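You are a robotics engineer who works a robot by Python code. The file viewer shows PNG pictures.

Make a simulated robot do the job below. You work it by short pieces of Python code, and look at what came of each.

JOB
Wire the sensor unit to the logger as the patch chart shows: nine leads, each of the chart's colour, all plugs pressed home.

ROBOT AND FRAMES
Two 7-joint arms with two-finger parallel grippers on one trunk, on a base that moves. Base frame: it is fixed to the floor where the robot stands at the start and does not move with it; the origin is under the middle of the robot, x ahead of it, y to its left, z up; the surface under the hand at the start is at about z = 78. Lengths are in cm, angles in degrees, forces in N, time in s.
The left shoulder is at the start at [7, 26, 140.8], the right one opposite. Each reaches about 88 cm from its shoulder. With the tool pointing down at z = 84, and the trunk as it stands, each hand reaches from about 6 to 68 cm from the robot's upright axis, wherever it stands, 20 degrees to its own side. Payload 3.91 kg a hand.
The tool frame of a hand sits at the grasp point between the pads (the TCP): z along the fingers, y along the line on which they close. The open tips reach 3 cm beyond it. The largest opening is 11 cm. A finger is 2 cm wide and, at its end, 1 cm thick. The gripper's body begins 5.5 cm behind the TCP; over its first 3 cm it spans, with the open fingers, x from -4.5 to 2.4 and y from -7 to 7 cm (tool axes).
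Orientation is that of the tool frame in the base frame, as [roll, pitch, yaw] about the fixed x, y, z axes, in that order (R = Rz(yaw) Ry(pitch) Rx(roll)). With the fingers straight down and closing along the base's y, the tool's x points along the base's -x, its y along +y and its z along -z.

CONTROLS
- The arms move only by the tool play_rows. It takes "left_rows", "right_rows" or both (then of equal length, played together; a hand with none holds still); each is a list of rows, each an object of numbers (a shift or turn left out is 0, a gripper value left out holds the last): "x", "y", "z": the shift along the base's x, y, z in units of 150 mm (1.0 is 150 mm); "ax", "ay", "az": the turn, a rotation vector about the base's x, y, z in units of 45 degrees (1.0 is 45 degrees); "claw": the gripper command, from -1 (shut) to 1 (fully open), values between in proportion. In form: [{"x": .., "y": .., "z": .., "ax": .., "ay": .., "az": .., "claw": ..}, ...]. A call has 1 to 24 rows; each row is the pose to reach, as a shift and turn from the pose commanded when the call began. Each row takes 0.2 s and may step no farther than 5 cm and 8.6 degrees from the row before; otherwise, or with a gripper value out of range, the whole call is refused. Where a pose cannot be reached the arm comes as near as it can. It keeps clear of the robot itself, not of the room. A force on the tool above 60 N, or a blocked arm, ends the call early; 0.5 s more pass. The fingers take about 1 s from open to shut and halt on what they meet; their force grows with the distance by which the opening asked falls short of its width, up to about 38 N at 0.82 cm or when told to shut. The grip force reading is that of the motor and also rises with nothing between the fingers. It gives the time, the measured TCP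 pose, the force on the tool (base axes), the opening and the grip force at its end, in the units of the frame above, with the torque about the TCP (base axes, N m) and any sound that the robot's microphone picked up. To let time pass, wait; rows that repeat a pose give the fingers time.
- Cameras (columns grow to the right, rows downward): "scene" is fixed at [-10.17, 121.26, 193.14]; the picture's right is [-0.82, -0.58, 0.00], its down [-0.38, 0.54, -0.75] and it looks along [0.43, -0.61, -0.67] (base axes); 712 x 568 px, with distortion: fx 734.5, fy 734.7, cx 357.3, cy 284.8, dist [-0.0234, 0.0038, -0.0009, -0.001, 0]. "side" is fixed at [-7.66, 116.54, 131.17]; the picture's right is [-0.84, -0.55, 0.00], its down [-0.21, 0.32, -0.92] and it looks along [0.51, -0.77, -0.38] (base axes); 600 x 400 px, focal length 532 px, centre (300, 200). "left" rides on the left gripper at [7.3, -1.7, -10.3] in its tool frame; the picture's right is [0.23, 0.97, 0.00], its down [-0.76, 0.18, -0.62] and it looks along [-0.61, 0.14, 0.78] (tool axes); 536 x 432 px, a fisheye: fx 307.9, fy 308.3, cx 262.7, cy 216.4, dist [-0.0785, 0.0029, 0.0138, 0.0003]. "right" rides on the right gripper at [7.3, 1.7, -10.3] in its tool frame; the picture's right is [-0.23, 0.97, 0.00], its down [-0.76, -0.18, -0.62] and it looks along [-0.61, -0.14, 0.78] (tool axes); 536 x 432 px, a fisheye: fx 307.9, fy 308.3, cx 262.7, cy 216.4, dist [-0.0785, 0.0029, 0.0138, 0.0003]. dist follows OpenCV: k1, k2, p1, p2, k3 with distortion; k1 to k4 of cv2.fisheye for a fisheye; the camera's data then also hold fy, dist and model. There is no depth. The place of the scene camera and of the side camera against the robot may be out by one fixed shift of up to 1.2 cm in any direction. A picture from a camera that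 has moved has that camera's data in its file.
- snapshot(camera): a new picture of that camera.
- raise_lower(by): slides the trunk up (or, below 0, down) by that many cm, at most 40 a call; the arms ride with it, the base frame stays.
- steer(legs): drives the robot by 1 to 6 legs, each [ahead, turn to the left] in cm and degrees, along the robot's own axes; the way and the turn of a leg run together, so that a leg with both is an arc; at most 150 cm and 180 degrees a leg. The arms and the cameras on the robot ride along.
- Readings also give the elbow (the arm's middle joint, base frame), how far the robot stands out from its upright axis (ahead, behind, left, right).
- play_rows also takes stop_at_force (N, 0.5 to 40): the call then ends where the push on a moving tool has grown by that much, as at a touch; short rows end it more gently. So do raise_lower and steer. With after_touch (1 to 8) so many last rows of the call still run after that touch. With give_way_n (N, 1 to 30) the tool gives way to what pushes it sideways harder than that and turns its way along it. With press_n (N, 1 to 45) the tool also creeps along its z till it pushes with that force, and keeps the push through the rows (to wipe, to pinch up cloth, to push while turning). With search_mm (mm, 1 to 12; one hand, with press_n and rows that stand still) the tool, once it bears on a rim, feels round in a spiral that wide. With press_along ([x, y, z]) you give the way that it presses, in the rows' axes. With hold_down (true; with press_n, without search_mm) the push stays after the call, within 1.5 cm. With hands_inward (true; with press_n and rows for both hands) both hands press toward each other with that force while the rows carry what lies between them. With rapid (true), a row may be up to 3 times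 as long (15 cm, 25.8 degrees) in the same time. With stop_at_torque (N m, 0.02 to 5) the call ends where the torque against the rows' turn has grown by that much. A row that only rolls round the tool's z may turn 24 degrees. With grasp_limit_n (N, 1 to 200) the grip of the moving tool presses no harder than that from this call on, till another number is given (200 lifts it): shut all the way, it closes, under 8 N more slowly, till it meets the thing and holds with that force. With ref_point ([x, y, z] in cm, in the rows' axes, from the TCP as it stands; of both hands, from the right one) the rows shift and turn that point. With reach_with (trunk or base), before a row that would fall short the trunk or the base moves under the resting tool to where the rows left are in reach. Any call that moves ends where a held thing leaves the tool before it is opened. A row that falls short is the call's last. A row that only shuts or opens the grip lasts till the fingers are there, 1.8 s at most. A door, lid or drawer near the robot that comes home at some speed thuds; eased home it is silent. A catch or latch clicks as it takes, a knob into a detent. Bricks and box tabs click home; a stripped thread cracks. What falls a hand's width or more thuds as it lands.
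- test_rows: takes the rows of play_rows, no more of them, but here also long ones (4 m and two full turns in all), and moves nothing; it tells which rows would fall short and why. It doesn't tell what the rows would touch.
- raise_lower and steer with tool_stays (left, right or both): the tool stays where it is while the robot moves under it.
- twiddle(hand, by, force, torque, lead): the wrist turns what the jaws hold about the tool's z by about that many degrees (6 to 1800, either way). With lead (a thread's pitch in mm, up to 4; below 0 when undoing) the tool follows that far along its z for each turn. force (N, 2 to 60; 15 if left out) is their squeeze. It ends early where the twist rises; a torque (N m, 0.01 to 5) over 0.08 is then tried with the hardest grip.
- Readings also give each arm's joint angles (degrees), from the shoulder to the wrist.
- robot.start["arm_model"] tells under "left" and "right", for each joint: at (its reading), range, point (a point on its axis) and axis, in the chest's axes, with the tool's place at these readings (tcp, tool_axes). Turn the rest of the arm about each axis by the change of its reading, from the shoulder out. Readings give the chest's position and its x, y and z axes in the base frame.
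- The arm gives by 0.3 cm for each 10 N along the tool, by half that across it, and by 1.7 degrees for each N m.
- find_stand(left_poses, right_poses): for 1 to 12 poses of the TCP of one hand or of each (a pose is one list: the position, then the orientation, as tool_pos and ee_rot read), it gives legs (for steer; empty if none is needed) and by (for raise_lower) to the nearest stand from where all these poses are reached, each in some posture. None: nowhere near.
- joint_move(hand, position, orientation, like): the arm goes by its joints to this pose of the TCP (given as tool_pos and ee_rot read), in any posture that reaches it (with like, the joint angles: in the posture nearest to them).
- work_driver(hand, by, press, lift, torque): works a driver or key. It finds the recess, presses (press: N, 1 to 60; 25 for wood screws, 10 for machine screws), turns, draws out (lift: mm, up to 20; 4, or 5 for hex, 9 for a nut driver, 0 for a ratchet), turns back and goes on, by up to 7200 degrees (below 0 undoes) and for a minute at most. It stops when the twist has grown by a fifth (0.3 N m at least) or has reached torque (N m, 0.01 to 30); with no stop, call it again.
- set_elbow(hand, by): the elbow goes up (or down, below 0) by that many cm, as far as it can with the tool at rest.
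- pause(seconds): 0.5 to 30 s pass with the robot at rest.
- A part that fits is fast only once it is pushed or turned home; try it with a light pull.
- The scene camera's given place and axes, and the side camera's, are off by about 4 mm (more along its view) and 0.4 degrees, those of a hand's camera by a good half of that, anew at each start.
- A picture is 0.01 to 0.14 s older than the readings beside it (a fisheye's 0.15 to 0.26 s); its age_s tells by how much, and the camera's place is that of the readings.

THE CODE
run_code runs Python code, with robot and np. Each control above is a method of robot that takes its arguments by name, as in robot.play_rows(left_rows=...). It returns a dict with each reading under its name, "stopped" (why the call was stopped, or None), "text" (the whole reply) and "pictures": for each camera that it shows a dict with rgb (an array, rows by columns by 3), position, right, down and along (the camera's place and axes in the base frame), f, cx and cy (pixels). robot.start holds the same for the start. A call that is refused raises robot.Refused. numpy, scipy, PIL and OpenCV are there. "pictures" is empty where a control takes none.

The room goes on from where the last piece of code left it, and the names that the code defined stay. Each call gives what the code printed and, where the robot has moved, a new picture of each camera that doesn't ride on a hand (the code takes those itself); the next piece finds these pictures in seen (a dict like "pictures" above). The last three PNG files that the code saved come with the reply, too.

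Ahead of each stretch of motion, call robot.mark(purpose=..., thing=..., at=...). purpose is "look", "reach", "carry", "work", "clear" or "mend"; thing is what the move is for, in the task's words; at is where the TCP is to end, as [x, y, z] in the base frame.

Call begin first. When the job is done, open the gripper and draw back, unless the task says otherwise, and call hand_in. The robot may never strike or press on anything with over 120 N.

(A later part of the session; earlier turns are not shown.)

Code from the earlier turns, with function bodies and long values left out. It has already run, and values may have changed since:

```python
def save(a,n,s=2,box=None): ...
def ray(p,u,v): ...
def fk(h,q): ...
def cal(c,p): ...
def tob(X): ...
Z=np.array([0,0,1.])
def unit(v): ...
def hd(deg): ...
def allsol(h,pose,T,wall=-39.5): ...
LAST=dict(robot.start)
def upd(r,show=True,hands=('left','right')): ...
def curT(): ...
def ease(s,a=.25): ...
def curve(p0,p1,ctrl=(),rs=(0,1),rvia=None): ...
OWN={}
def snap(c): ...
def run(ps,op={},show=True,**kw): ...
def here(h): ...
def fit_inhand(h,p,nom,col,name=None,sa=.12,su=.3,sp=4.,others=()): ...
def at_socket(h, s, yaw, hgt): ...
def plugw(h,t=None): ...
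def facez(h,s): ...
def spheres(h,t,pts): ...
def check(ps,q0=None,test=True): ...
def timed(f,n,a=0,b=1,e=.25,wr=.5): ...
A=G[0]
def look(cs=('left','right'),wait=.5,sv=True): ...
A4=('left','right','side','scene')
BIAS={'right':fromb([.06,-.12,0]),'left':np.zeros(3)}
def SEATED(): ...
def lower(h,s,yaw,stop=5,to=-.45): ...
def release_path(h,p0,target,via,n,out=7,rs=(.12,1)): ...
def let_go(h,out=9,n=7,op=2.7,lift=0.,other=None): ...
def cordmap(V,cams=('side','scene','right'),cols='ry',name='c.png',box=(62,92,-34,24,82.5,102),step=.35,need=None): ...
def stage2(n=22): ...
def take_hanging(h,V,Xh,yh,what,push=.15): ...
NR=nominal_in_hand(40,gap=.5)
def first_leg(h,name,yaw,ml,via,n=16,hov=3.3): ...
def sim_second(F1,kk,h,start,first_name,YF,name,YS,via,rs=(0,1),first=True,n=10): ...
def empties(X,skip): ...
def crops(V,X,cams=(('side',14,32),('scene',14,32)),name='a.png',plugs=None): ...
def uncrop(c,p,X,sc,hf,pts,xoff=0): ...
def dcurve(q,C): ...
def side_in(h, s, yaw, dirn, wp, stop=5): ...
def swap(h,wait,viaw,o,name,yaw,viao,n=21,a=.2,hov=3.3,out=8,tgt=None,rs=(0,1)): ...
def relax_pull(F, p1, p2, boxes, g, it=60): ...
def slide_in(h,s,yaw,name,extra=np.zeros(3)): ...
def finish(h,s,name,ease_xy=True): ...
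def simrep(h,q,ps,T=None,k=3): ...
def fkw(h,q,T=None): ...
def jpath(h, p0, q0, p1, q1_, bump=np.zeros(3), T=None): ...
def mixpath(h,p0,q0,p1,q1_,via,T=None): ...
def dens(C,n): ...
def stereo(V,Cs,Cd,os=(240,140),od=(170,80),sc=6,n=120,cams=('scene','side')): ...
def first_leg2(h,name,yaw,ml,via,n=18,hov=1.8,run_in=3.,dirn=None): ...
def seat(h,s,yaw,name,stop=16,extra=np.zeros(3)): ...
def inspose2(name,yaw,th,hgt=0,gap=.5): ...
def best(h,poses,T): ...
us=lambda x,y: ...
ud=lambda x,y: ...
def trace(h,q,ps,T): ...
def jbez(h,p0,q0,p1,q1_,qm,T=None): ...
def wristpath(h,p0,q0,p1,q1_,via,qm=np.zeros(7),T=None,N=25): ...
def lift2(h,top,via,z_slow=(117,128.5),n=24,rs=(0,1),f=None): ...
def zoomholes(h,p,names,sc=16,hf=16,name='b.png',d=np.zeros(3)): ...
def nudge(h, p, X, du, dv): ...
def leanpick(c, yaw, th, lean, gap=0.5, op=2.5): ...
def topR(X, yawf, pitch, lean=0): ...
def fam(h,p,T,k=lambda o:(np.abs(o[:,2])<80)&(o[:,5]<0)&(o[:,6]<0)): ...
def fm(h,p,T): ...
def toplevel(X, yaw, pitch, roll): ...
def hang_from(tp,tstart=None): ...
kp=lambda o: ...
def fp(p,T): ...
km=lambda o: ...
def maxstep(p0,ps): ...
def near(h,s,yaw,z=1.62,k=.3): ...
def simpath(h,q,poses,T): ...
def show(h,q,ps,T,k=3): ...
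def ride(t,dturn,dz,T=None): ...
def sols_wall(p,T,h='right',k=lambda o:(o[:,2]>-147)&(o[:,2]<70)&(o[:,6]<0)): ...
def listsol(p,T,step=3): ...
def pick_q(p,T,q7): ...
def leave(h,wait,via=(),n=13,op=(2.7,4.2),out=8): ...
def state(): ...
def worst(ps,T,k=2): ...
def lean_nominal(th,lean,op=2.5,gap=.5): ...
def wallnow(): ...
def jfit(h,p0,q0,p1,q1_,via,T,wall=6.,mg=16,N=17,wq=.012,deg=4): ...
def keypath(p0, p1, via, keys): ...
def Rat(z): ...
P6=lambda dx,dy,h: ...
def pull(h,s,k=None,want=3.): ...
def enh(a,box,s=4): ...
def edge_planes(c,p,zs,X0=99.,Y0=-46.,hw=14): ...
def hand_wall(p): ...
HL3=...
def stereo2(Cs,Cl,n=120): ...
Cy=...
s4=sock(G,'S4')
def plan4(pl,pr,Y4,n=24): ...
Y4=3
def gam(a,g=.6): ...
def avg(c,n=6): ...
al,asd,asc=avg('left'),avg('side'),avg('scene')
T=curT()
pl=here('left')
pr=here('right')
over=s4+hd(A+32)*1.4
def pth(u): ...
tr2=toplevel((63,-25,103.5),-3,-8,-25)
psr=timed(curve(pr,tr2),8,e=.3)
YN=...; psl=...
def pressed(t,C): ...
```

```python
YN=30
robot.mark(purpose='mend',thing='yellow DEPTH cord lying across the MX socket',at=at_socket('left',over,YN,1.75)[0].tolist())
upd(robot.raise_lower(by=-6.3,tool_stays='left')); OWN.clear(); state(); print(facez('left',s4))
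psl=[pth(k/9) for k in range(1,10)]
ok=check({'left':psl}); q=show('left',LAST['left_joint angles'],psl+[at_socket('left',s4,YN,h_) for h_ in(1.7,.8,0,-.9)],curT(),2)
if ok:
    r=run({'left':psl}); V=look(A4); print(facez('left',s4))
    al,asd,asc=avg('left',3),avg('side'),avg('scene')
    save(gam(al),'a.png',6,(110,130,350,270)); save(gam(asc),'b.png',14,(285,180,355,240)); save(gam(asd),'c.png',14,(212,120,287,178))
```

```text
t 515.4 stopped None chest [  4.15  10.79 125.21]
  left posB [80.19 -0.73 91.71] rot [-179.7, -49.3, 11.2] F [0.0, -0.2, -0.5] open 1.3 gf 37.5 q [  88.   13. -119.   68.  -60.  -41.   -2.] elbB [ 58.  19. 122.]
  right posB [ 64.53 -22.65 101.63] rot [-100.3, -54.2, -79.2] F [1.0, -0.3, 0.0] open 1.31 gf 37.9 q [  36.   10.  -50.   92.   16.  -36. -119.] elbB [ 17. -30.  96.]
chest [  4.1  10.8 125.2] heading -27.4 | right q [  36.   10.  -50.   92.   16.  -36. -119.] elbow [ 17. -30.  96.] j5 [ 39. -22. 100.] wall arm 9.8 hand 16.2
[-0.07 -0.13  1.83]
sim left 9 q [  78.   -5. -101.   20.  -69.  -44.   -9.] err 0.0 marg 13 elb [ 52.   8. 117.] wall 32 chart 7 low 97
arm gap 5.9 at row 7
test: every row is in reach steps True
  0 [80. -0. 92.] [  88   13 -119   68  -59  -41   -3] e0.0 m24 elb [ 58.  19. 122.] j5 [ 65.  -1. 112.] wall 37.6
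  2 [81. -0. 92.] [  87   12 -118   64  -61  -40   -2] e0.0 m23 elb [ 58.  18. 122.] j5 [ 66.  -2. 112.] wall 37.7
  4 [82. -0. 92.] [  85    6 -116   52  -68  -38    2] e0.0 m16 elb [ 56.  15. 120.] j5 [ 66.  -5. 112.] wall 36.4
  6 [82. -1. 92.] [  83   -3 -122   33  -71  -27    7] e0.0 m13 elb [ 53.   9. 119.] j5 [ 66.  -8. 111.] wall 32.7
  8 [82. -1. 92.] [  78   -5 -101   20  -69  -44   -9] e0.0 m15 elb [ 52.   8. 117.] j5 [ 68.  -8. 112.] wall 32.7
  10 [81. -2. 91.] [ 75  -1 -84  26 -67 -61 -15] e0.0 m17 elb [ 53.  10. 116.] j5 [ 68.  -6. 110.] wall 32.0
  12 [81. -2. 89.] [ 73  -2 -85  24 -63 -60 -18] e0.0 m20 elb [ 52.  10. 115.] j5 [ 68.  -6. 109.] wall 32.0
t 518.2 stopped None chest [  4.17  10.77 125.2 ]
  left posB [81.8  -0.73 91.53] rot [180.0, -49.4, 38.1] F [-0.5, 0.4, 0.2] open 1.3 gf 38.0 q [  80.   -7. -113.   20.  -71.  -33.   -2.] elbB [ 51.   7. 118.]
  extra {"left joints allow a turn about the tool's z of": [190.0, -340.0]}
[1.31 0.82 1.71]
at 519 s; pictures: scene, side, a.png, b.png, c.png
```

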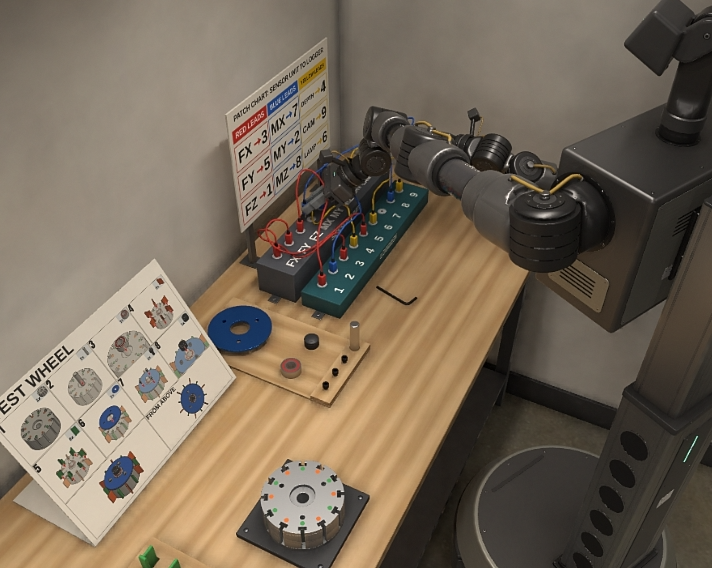

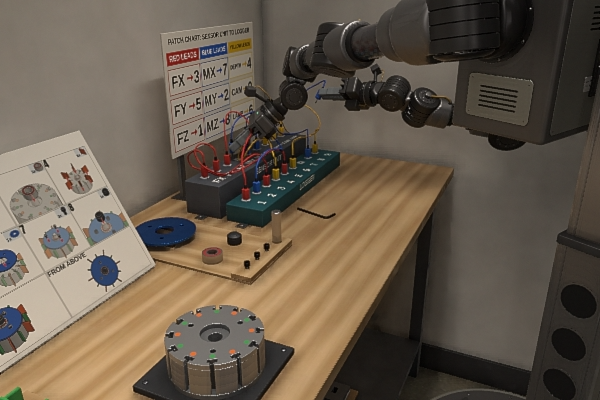

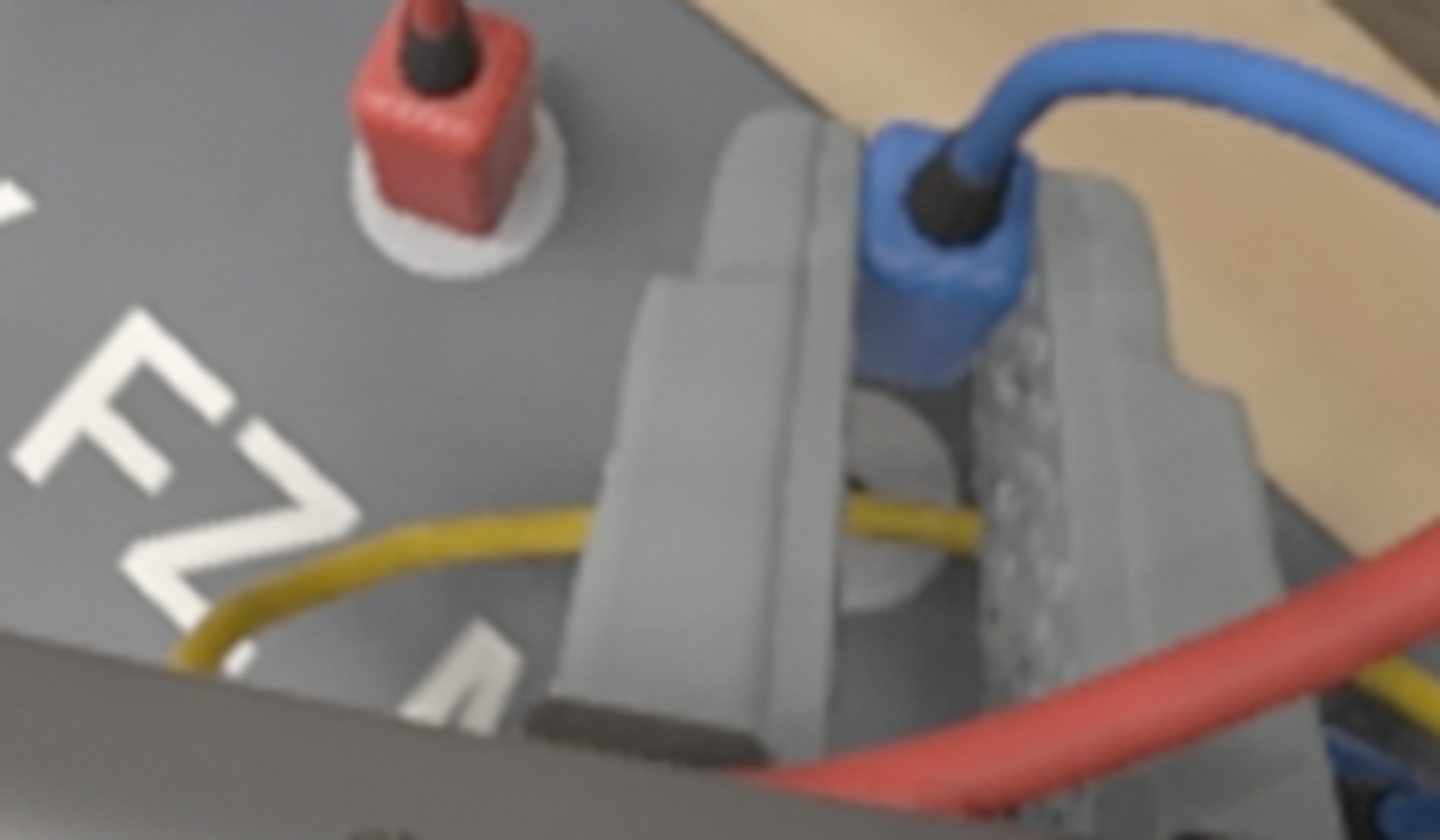

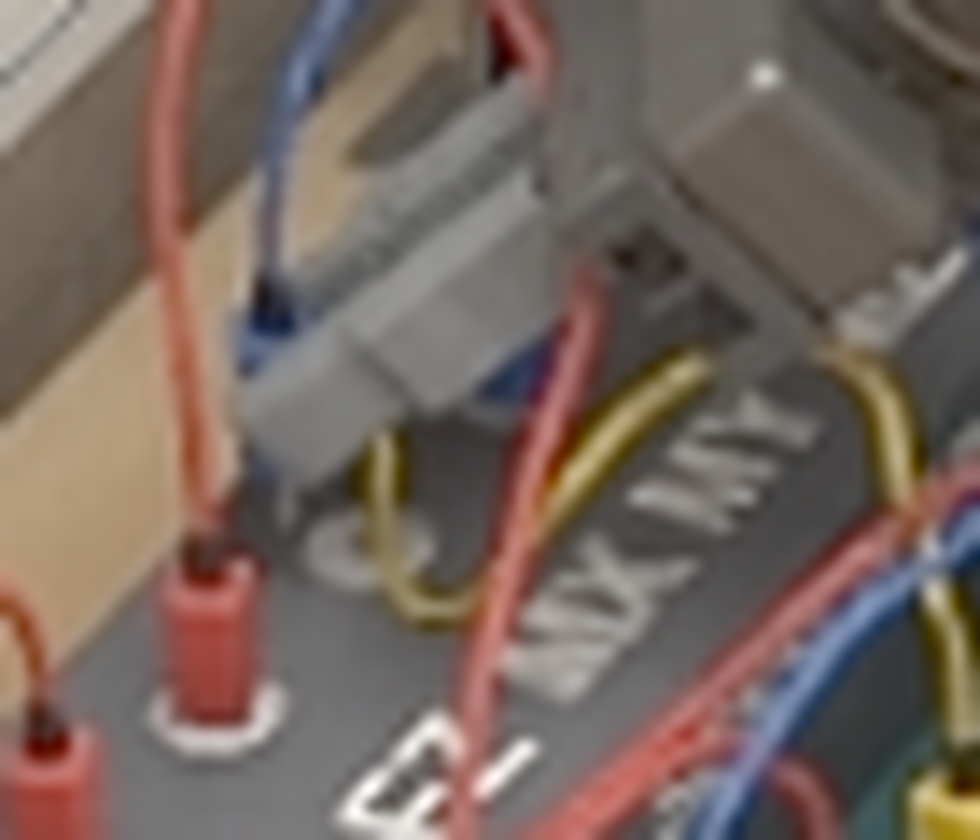

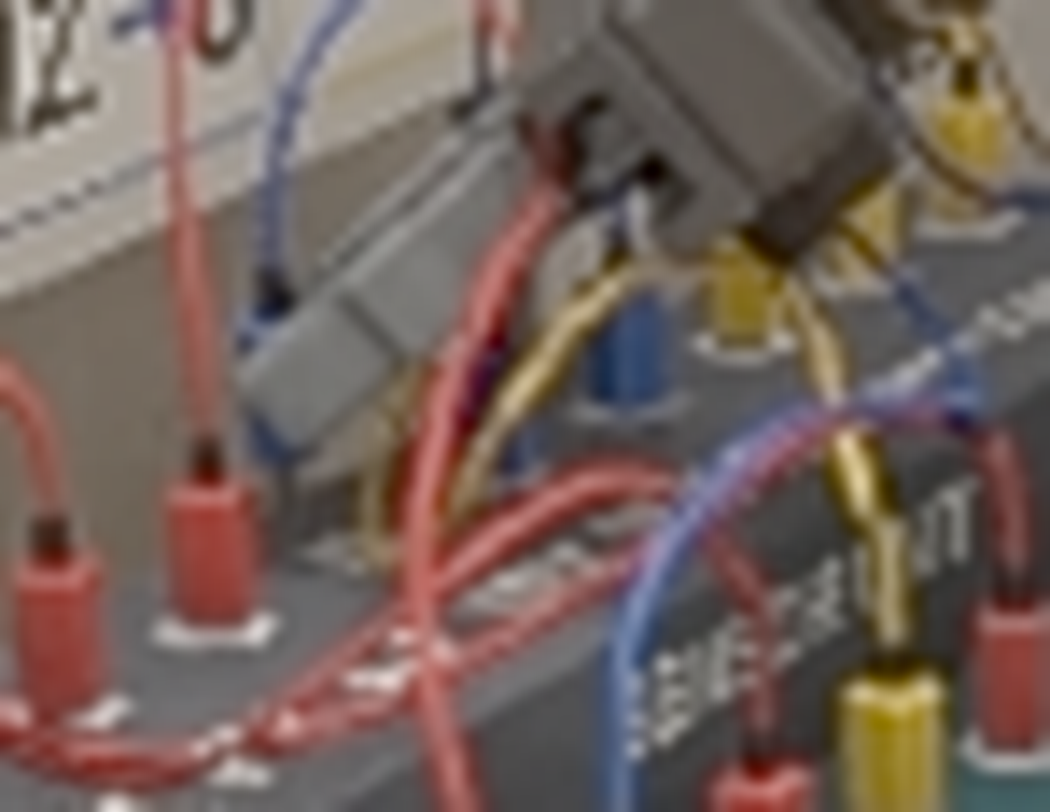

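```python
Vc={c:snap(c) for c in('left','scene','side')}
def px(C,o,s): return (np.array(C,float)+.5)/s-.5+o
def tri_curve(ca,A_,cb,B_):
    pa,pb=cal(ca,Vc[ca]),cal(cb,Vc[cb]); Bd=dens(B_,200); rb=[ray(pb,*q) for q in Bd]; out=[]
    for q in A_:
        oa,da=ray(pa,*q); best=[]
        for ob,db in rb:
            n=unit(np.cross(da,db)); t=np.linalg.lstsq(np.c_[da,-db],ob-oa,rcond=None)[0]; best.append((abs(n@(ob-oa)),oa+da*t[0]))
        e=np.array([b[0] for b in best]); loc=[i for i in range(len(e)) if e[i]<.15 and e[i]<=e[max(i-1,0)] and e[i]<=e[min(i+1,len(e)-1)]]
        out.append([tob(best[i][1]).round(2).tolist() for i in loc])
    return out
Sc=px([(385,440),(380,510),(395,580),(430,615),(480,600),(540,520),(620,430),(700,365)],(285,180),14)
Lf=px([(980,535),(915,522),(850,512),(720,515),(590,530),(420,545),(330,570),(250,605),(190,670)],(110,130),6)
Sd=px([(400,390),(375,480),(380,555),(415,565),(450,520),(510,400),(630,275)],(212,120),14)
for q,o in zip(Lf,tri_curve('left',Lf,'scene',Sc)): print('L-scene',o)
for q,o in zip(Lf,tri_curve('left',Lf,'side',Sd)): print('L-side',o)
Sc2=px([(540,520),(620,430),(700,365),(760,345),(820,355),(880,390),(905,490),(935,600),(965,720)],(285,180),14); Sd2=px([(450,520),(510,400),(630,275),(710,255),(790,280),(830,370),(865,480),(895,600)],(212,120),14)
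for o in tri_curve('side',Sd2,'scene',Sc2): print('side-scene',o)
print(tob(s4), tob(plugw('left')[0]))
```

```text
L-scene [[82.61, -1.62, 87.79]]
L-scene [[82.38, -1.09, 87.49]]
L-scene [[82.11, -0.55, 87.26]]
L-scene [[81.36, 0.39, 86.84]]
L-scene [[80.4, 1.23, 87.04]]
L-scene [[79.17, 2.22, 87.96]]
L-scene [[78.45, 2.56, 88.66]]
L-scene [[77.77, 2.71, 89.57]]
L-scene [[77.13, 2.45, 90.85]]
L-side [[82.71, -1.64, 87.42], [82.91, -1.69, 86.66]]
L-side [[82.31, -1.08, 87.77], [82.55, -1.1, 86.82]]
L-side [[81.9, -0.56, 88.18], [82.19, -0.55, 86.91]]
L-side [[80.81, 0.21, 89.84], [81.36, 0.39, 86.84]]
L-side [[80.4, 1.24, 87.03]]
L-side [[79.2, 2.29, 87.59]]
L-side [[78.45, 2.59, 88.53]]
L-side [[77.78, 2.66, 89.78]]
L-side [[77.14, 2.42, 91.0]]
side-scene []
side-scene [[76.9, 2.82, 91.16]]
side-scene [[75.39, 0.86, 93.21]]
side-scene [[74.42, -0.46, 93.37]]
side-scene [[73.09, -1.09, 92.88]]
side-scene [[73.0, -2.41, 90.8]]
side-scene [[70.9, 0.25, 89.67]]
side-scene [[70.37, 0.14, 87.38]]
[82.32 -0.47 86.54] [83.63  0.36 89.65]
at 519 s; pictures: none, as the robot has not moved
```

```python
psl=[at_socket('left',over,YN,1.75+3.1*ease(k/5,.35)) for k in range(1,6)]
if check({'left':psl}):
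    robot.mark(purpose='mend',thing='yellow DEPTH cord lying across the MX socket',at=psl[-1][0].tolist())
    r=run({'left':psl}); V=look(A4,wait=2); print(facez('left',s4))
    al,asd,asc=avg('left',3),avg('side'),avg('scene')
    save(gam(al),'a.png',5,(70,110,390,300)); save(gam(asc),'b.png',14,(285,175,355,240)); save(gam(asd),'c.png',14,(212,112,287,178))
```

```text
sim left 5 q [ 74.   4. -67.  34. -69. -75. -22.] err 0.0 marg 15 elb [ 55.  13. 116.] wall 33 chart 7 low 97
arm gap 7.1 at row 1
test: every row is in reach steps True
t 520.1 stopped None chest [  4.18  10.79 125.2 ]
  left posB [81.82 -0.71 94.56] rot [179.8, -49.7, 38.4] F [-0.1, -0.3, 0.4] open 1.3 gf 38.0 q [  83.   -5. -111.   25.  -75.  -34.    1.] elbB [ 53.   8. 120.]
  extra {"left joints allow a turn about the tool's z of": [190.0, -360.0]}
[1.25 0.74 4.75]
at 522 s; pictures: scene, side, a.png, b.png, c.png
```

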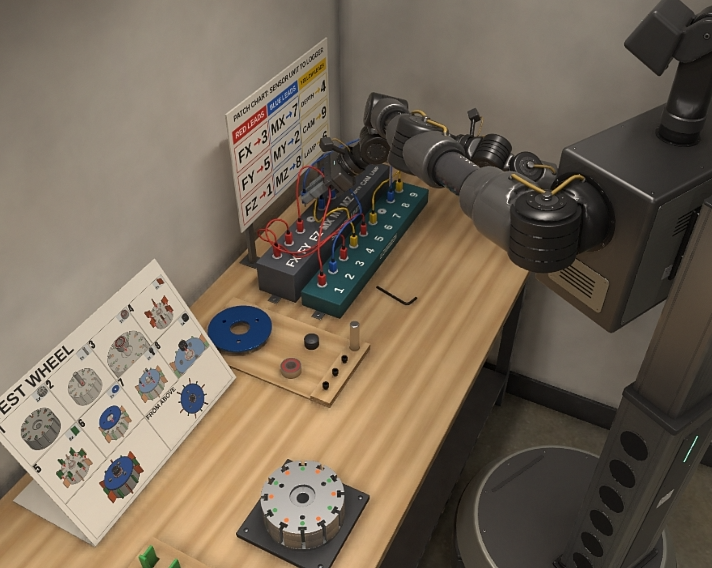

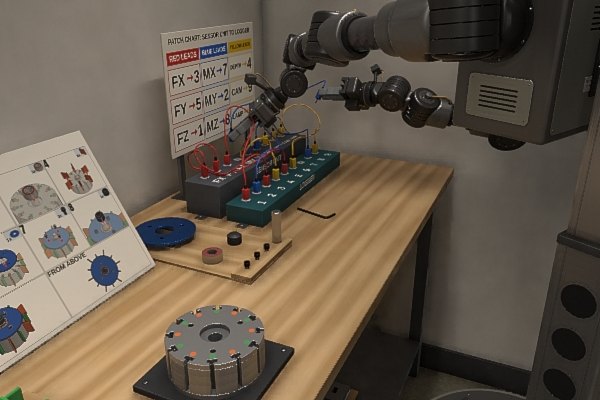

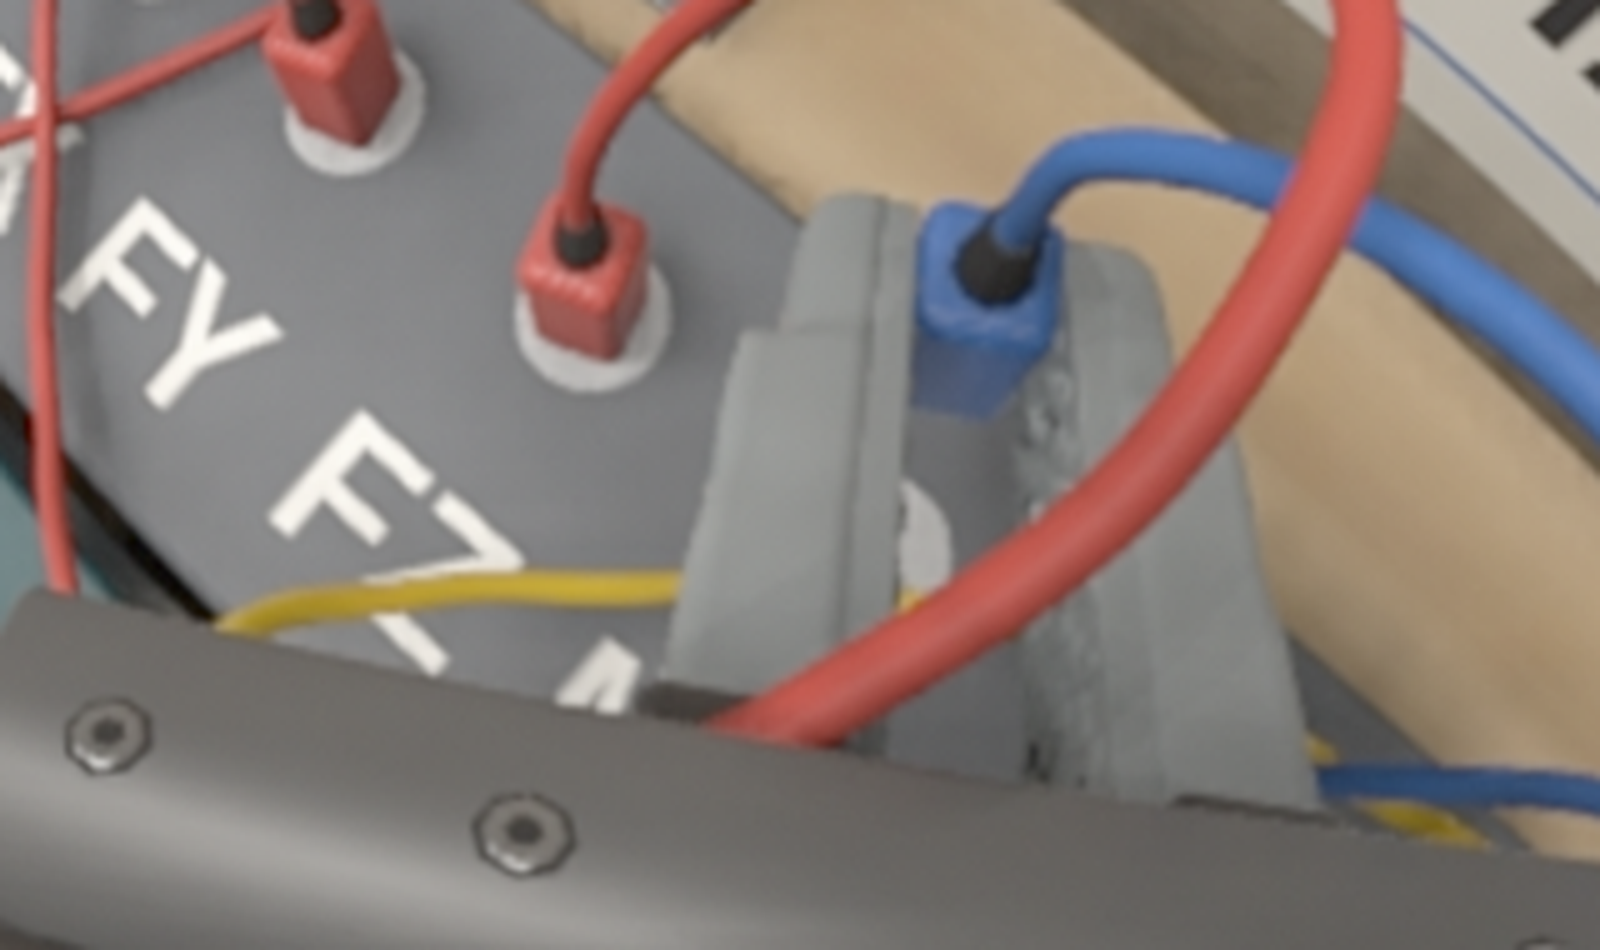

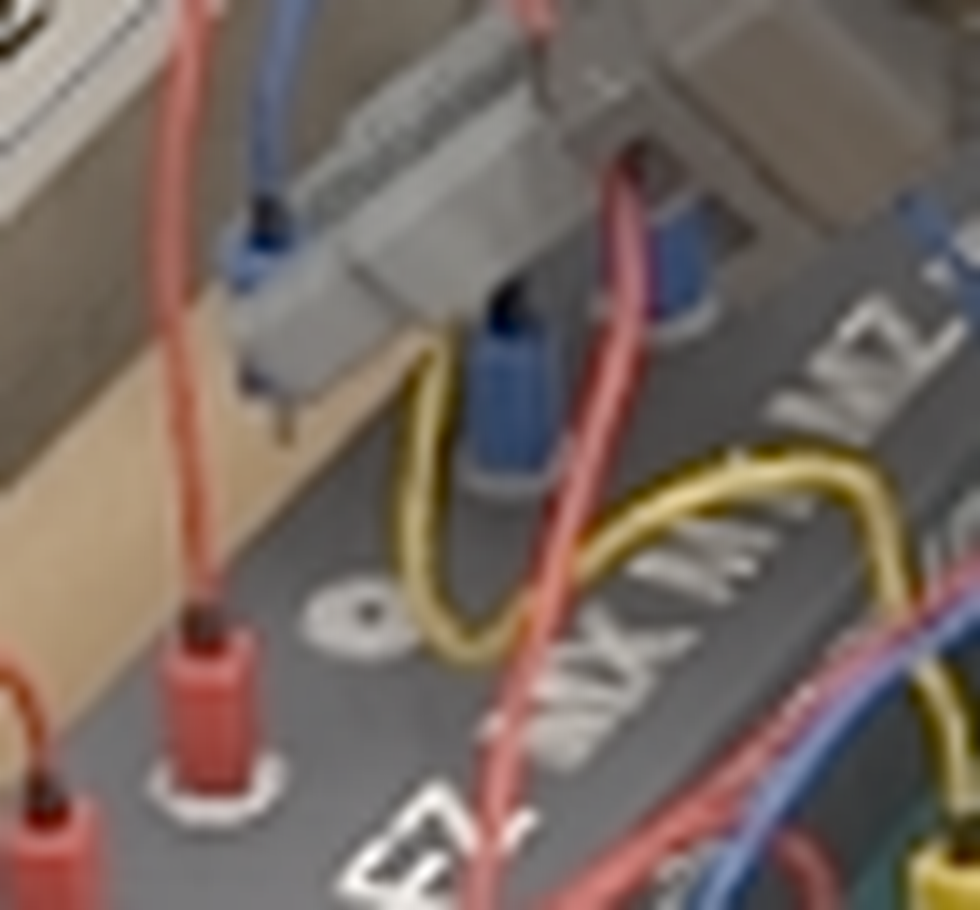

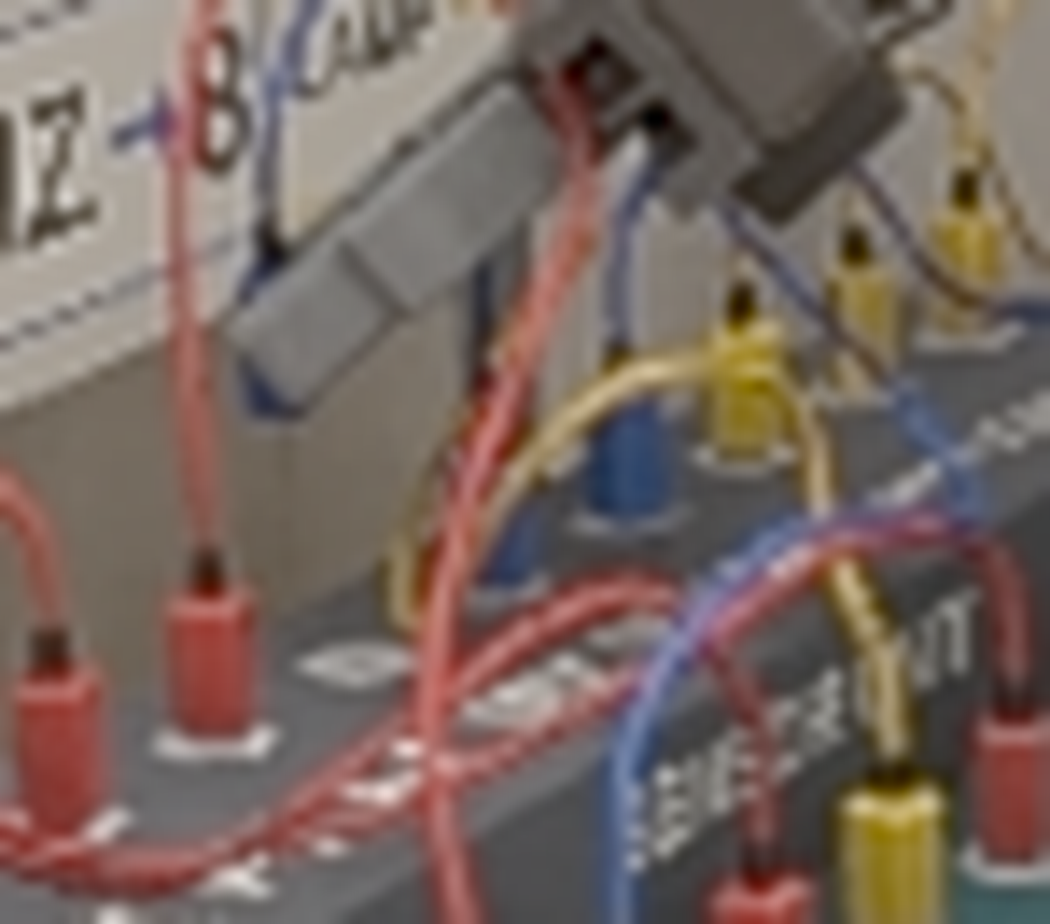

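```python
Vc={c:snap(c) for c in('left','scene','side')}
Sc=px([(435,350),(420,450),(415,540),(430,620),(468,655),(510,630),(580,565),(660,505),(740,472),(820,465),(870,490),(890,570),(925,680),(965,800)],(285,175),14)
Lf=px([(1010,625),(912,603),(790,592),(680,588),(560,587),(440,593),(320,603),(230,630)],(70,110),5)
Sd=px([(450,440),(410,520),(400,580),(410,620),(440,610),(490,510),(550,425),(620,375),(700,362),(770,375),(812,440),(835,540),(870,630),(895,750)],(212,112),14)
for o in tri_curve('left',Lf,'scene',Sc): print('L-scene',o)
Cy2=stereo({'scene':Vc['scene'],'side':Vc['side']},(Sc-(285,175)+.5)*14-.5,(Sd-(212,112)+.5)*14-.5,os=(285,175),od=(212,112),sc=14); print(tob(Cy2).round(1).tolist())
for yw in (24,27,30,33): print(yw,[pressed(at_socket('left',s4+hd(A+32)*d_,yw,h_),dens(Cy2,80)) for d_,h_ in((1.,1.75),(1.,1.45),(0,1.45),(0,0))])
```

```text
L-scene [[81.72, -2.17, 91.25], [82.35, -2.41, 88.47]]
L-scene [[81.05, -1.19, 92.07], [81.76, -1.28, 88.44]]
L-scene [[80.97, 0.01, 87.78]]
L-scene [[80.05, 1.09, 88.11]]
L-scene [[79.03, 2.17, 88.7]]
L-scene [[77.98, 3.07, 89.64]]
L-scene [[76.99, 3.77, 90.92]]
L-scene [[76.17, 4.07, 91.96]]
[[82.6, -3.9, 89.9], [83.2, -4.8, 89.2], [83.1, -4.0, 88.6], [82.6, -2.9, 88.7], [82.1, -1.9, 88.7], [81.5, -0.9, 88.7], [81.2, -0.2, 88.0], [80.5, 0.7, 88.0], [79.7, 1.5, 88.4], [79.0, 2.2, 88.8], [78.2, 2.8, 89.4], [77.5, 3.2, 90.2], [76.9, 3.8, 91.0], [76.4, 4.3, 91.8], [75.7, 4.6, 92.6], [75.0, 4.4, 93.5], [74.3, 3.8, 94.1], [73.8, 2.8, 94.3], [73.2, 1.8, 94.2], [72.6, 1.0, 93.8], [72.3, 0.2, 93.1], [71.9, 0.1, 92.1], [71.4, 0.6, 91.2], [71.0, 0.7, 90.2], [70.6, 0.7, 89.1], [70.2, 0.8, 88.1], [70.4, 0.1, 87.2]]
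24 [0.6, 0.9, 1.4, 2.8]
27 [0.0, 0.1, 0.9, 2.4]
30 [0.0, 0.0, 0.0, 1.4]
33 [0.0, 0.0, 0.0, 0.0]
at 522 s; pictures: none, as the robot has not moved
```

```python
pL=dict(V['left']); pL['rgb']=gam(avg('left',3),.75)
zoomholes('left',pL,['S2','S3','S4'],sc=12,hf=24)
h_=fit_inhand('left',V['left'],NR,'b','c.png',sp=.5); print(h_[0],HL3[0])
```

```text
inhand left da,du,pitch [ 0.06 -0.08  0.25] res px [ 0.9  0.6 -3.6 -0.   0.1 -0.1  0.1  0.3] [-1, -1, -1, 1, 1, 1, 1, 1]
[-0.09  0.    2.78] [-0.13  0.    2.83]
at 522 s; pictures: b.png, c.png
```

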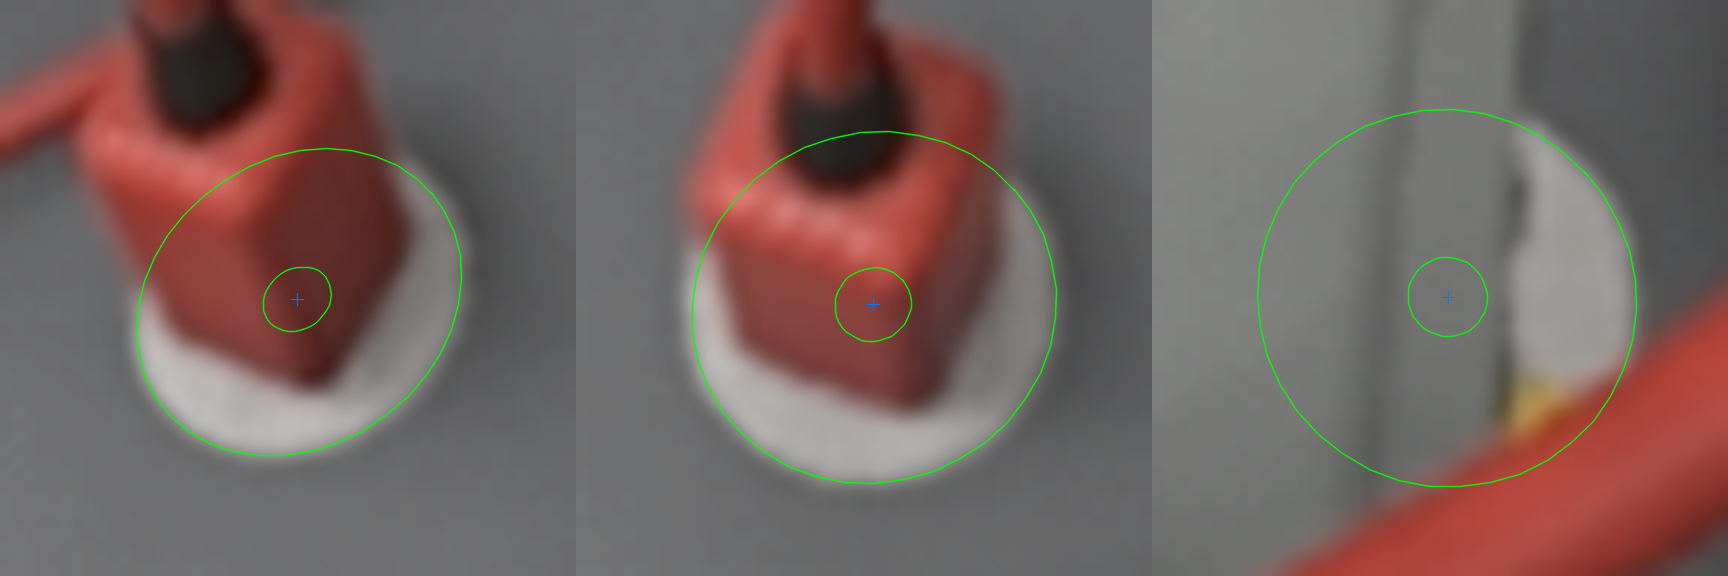

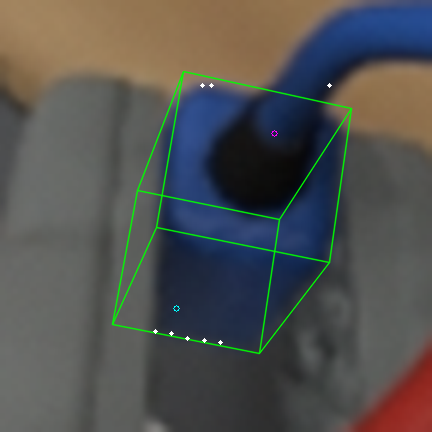

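```python
s=nudge('left',V['left'],s4,-.3,-.3)+BIAS['left']; d_=hd(A+31)
psl=[at_socket('left',s+d_*dd,YN,hh) for dd,hh in((1.33,4.45),(1.15,3.6),(.92,2.65),(.68,1.95),(.38,1.66),(.1,1.6),(-.03,1.6))]
if check({'left':psl}):
    robot.mark(purpose='carry',thing='blue lead plug to the MX socket',at=psl[-1][0].tolist())
    r=run({'left':psl}); V=look(A4); print(facez('left',s))
    al,asd,asc=avg('left',3),avg('side'),avg('scene')
    save(gam(al),'a.png',6,(110,130,350,270)); save(gam(asc),'b.png',14,(285,180,355,240)); save(gam(asd),'c.png',14,(212,120,287,178))
```

```text
sim left 7 q [ 74.   0. -79.  29. -68. -66. -16.] err 0.0 marg 10 elb [ 53.  11. 115.] wall 32 chart 7 low 96
arm gap 5.7 at row 6
test: every row is in reach steps True
t 523.8 stopped None chest [  4.18  10.78 125.2 ]
  left posB [80.4  -1.47 91.5 ] rot [179.8, -49.7, 38.4] F [0.4, -0.3, -0.4] open 1.3 gf 38.2 q [  80.   -7. -112.   23.  -73.  -35.    2.] elbB [ 52.   7. 117.]
  extra {"left joints allow a turn about the tool's z of": [190.0, -340.0]}
[-0.15  0.05  1.72]
at 524 s; pictures: scene, side, a.png, b.png, c.png
```

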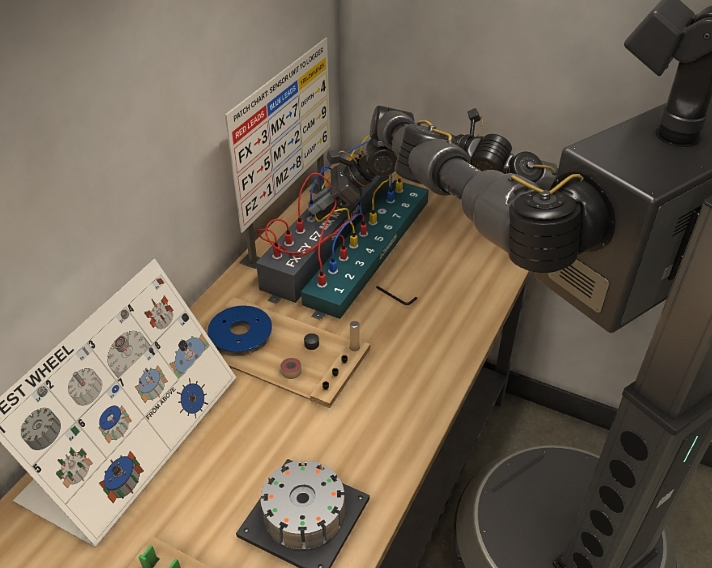

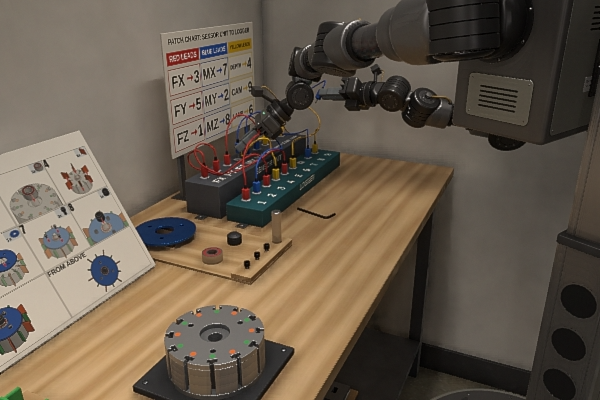

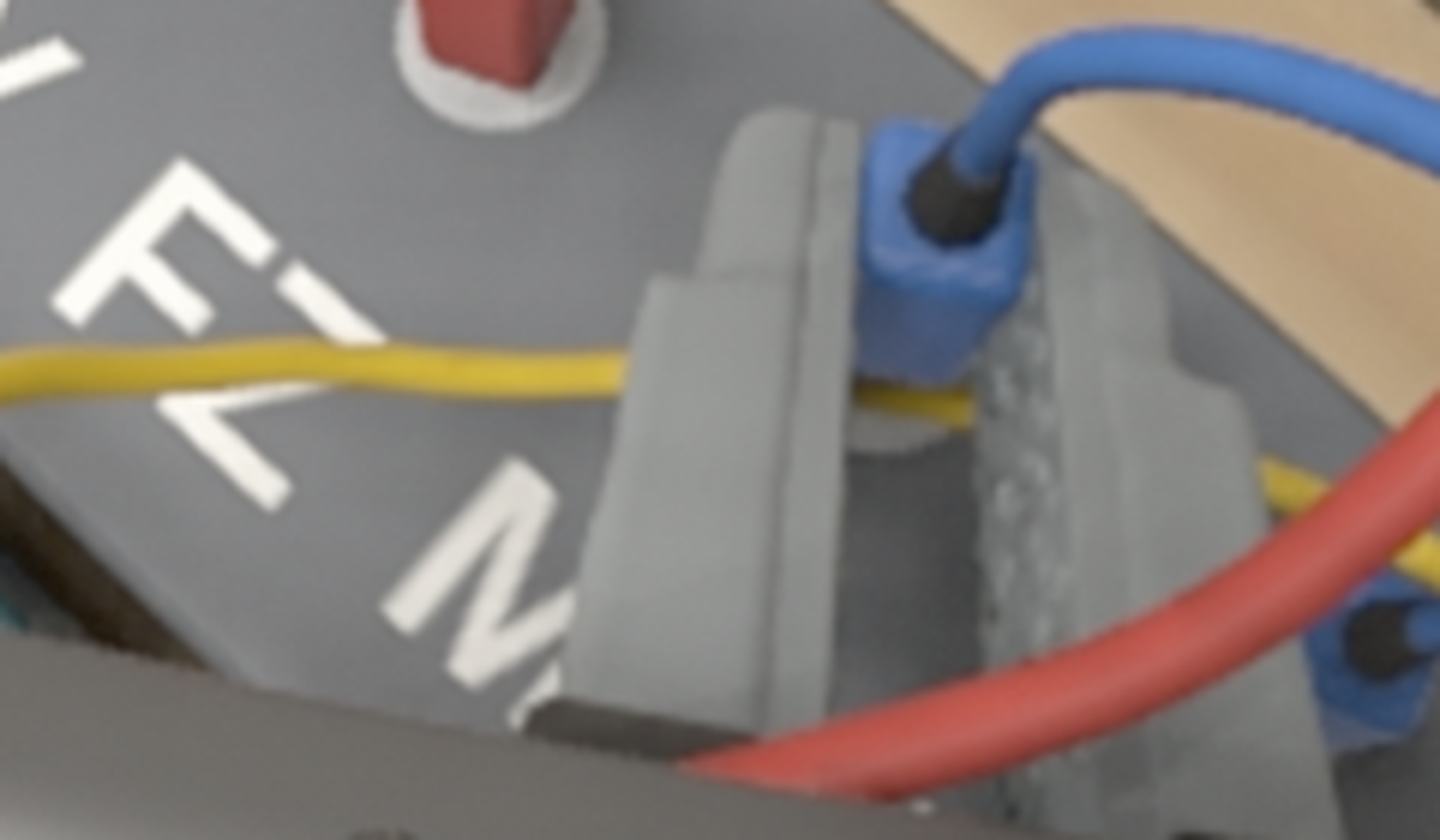

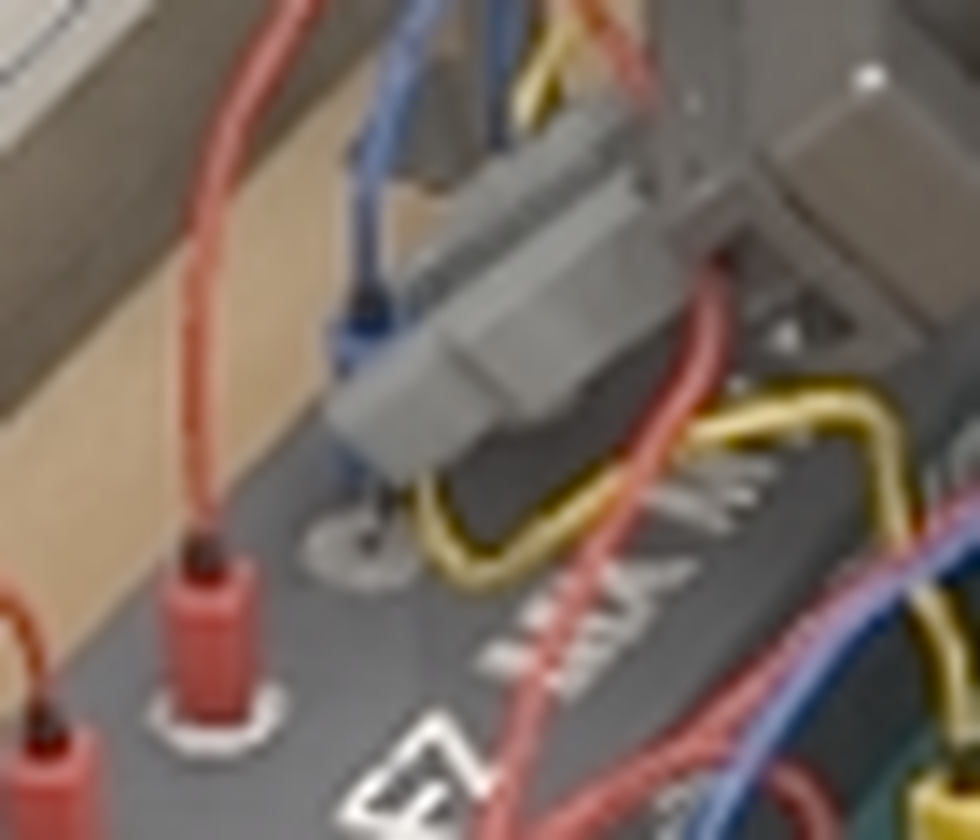

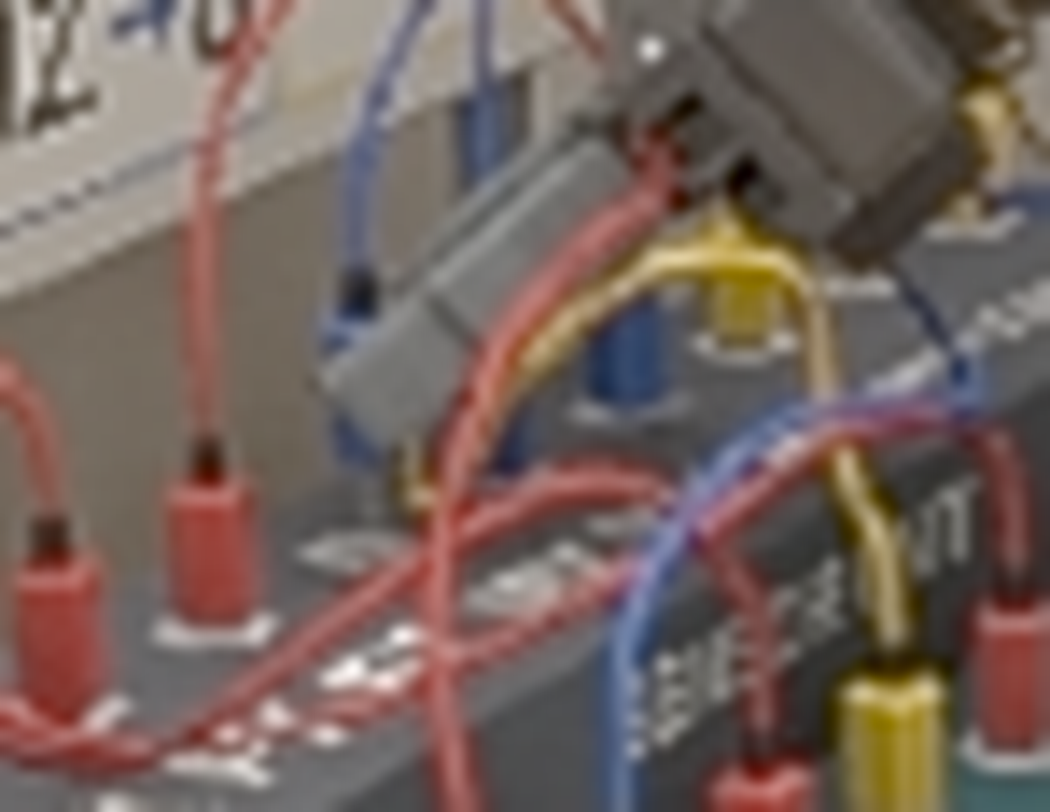

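```python
robot.mark(purpose='work',thing='blue lead plug into the MX socket',at=at_socket('left',s,YN,0)[0].tolist())
ok=seat('left',s,YN,'S4',stop=14); print(ok)
V=look(A4,wait=0)
al,asd,asc=avg('left',3),avg('side'),avg('scene')
save(gam(al),'a.png',6,(110,130,350,270)); save(gam(asc),'b.png',14,(285,180,355,240)); save(gam(asd),'c.png',14,(212,120,287,178))
```

```text
seat: face [ 0.15 -0.02 -0.29] F [-1.3, 0.0, 2.9] heard snap | stopped in row 8 (left hand): the force on the tool changed by as much as was asked; the commanded pose now lies on the row's line, as far along as the tool got
pull: face [ 0.16 -0.02 -0.28] F [2.38, 0.97, -2.73] [2.5, 1.3, -3.3] heard None
held
True
at 528 s; pictures: scene, side, a.png, b.png, c.png
```

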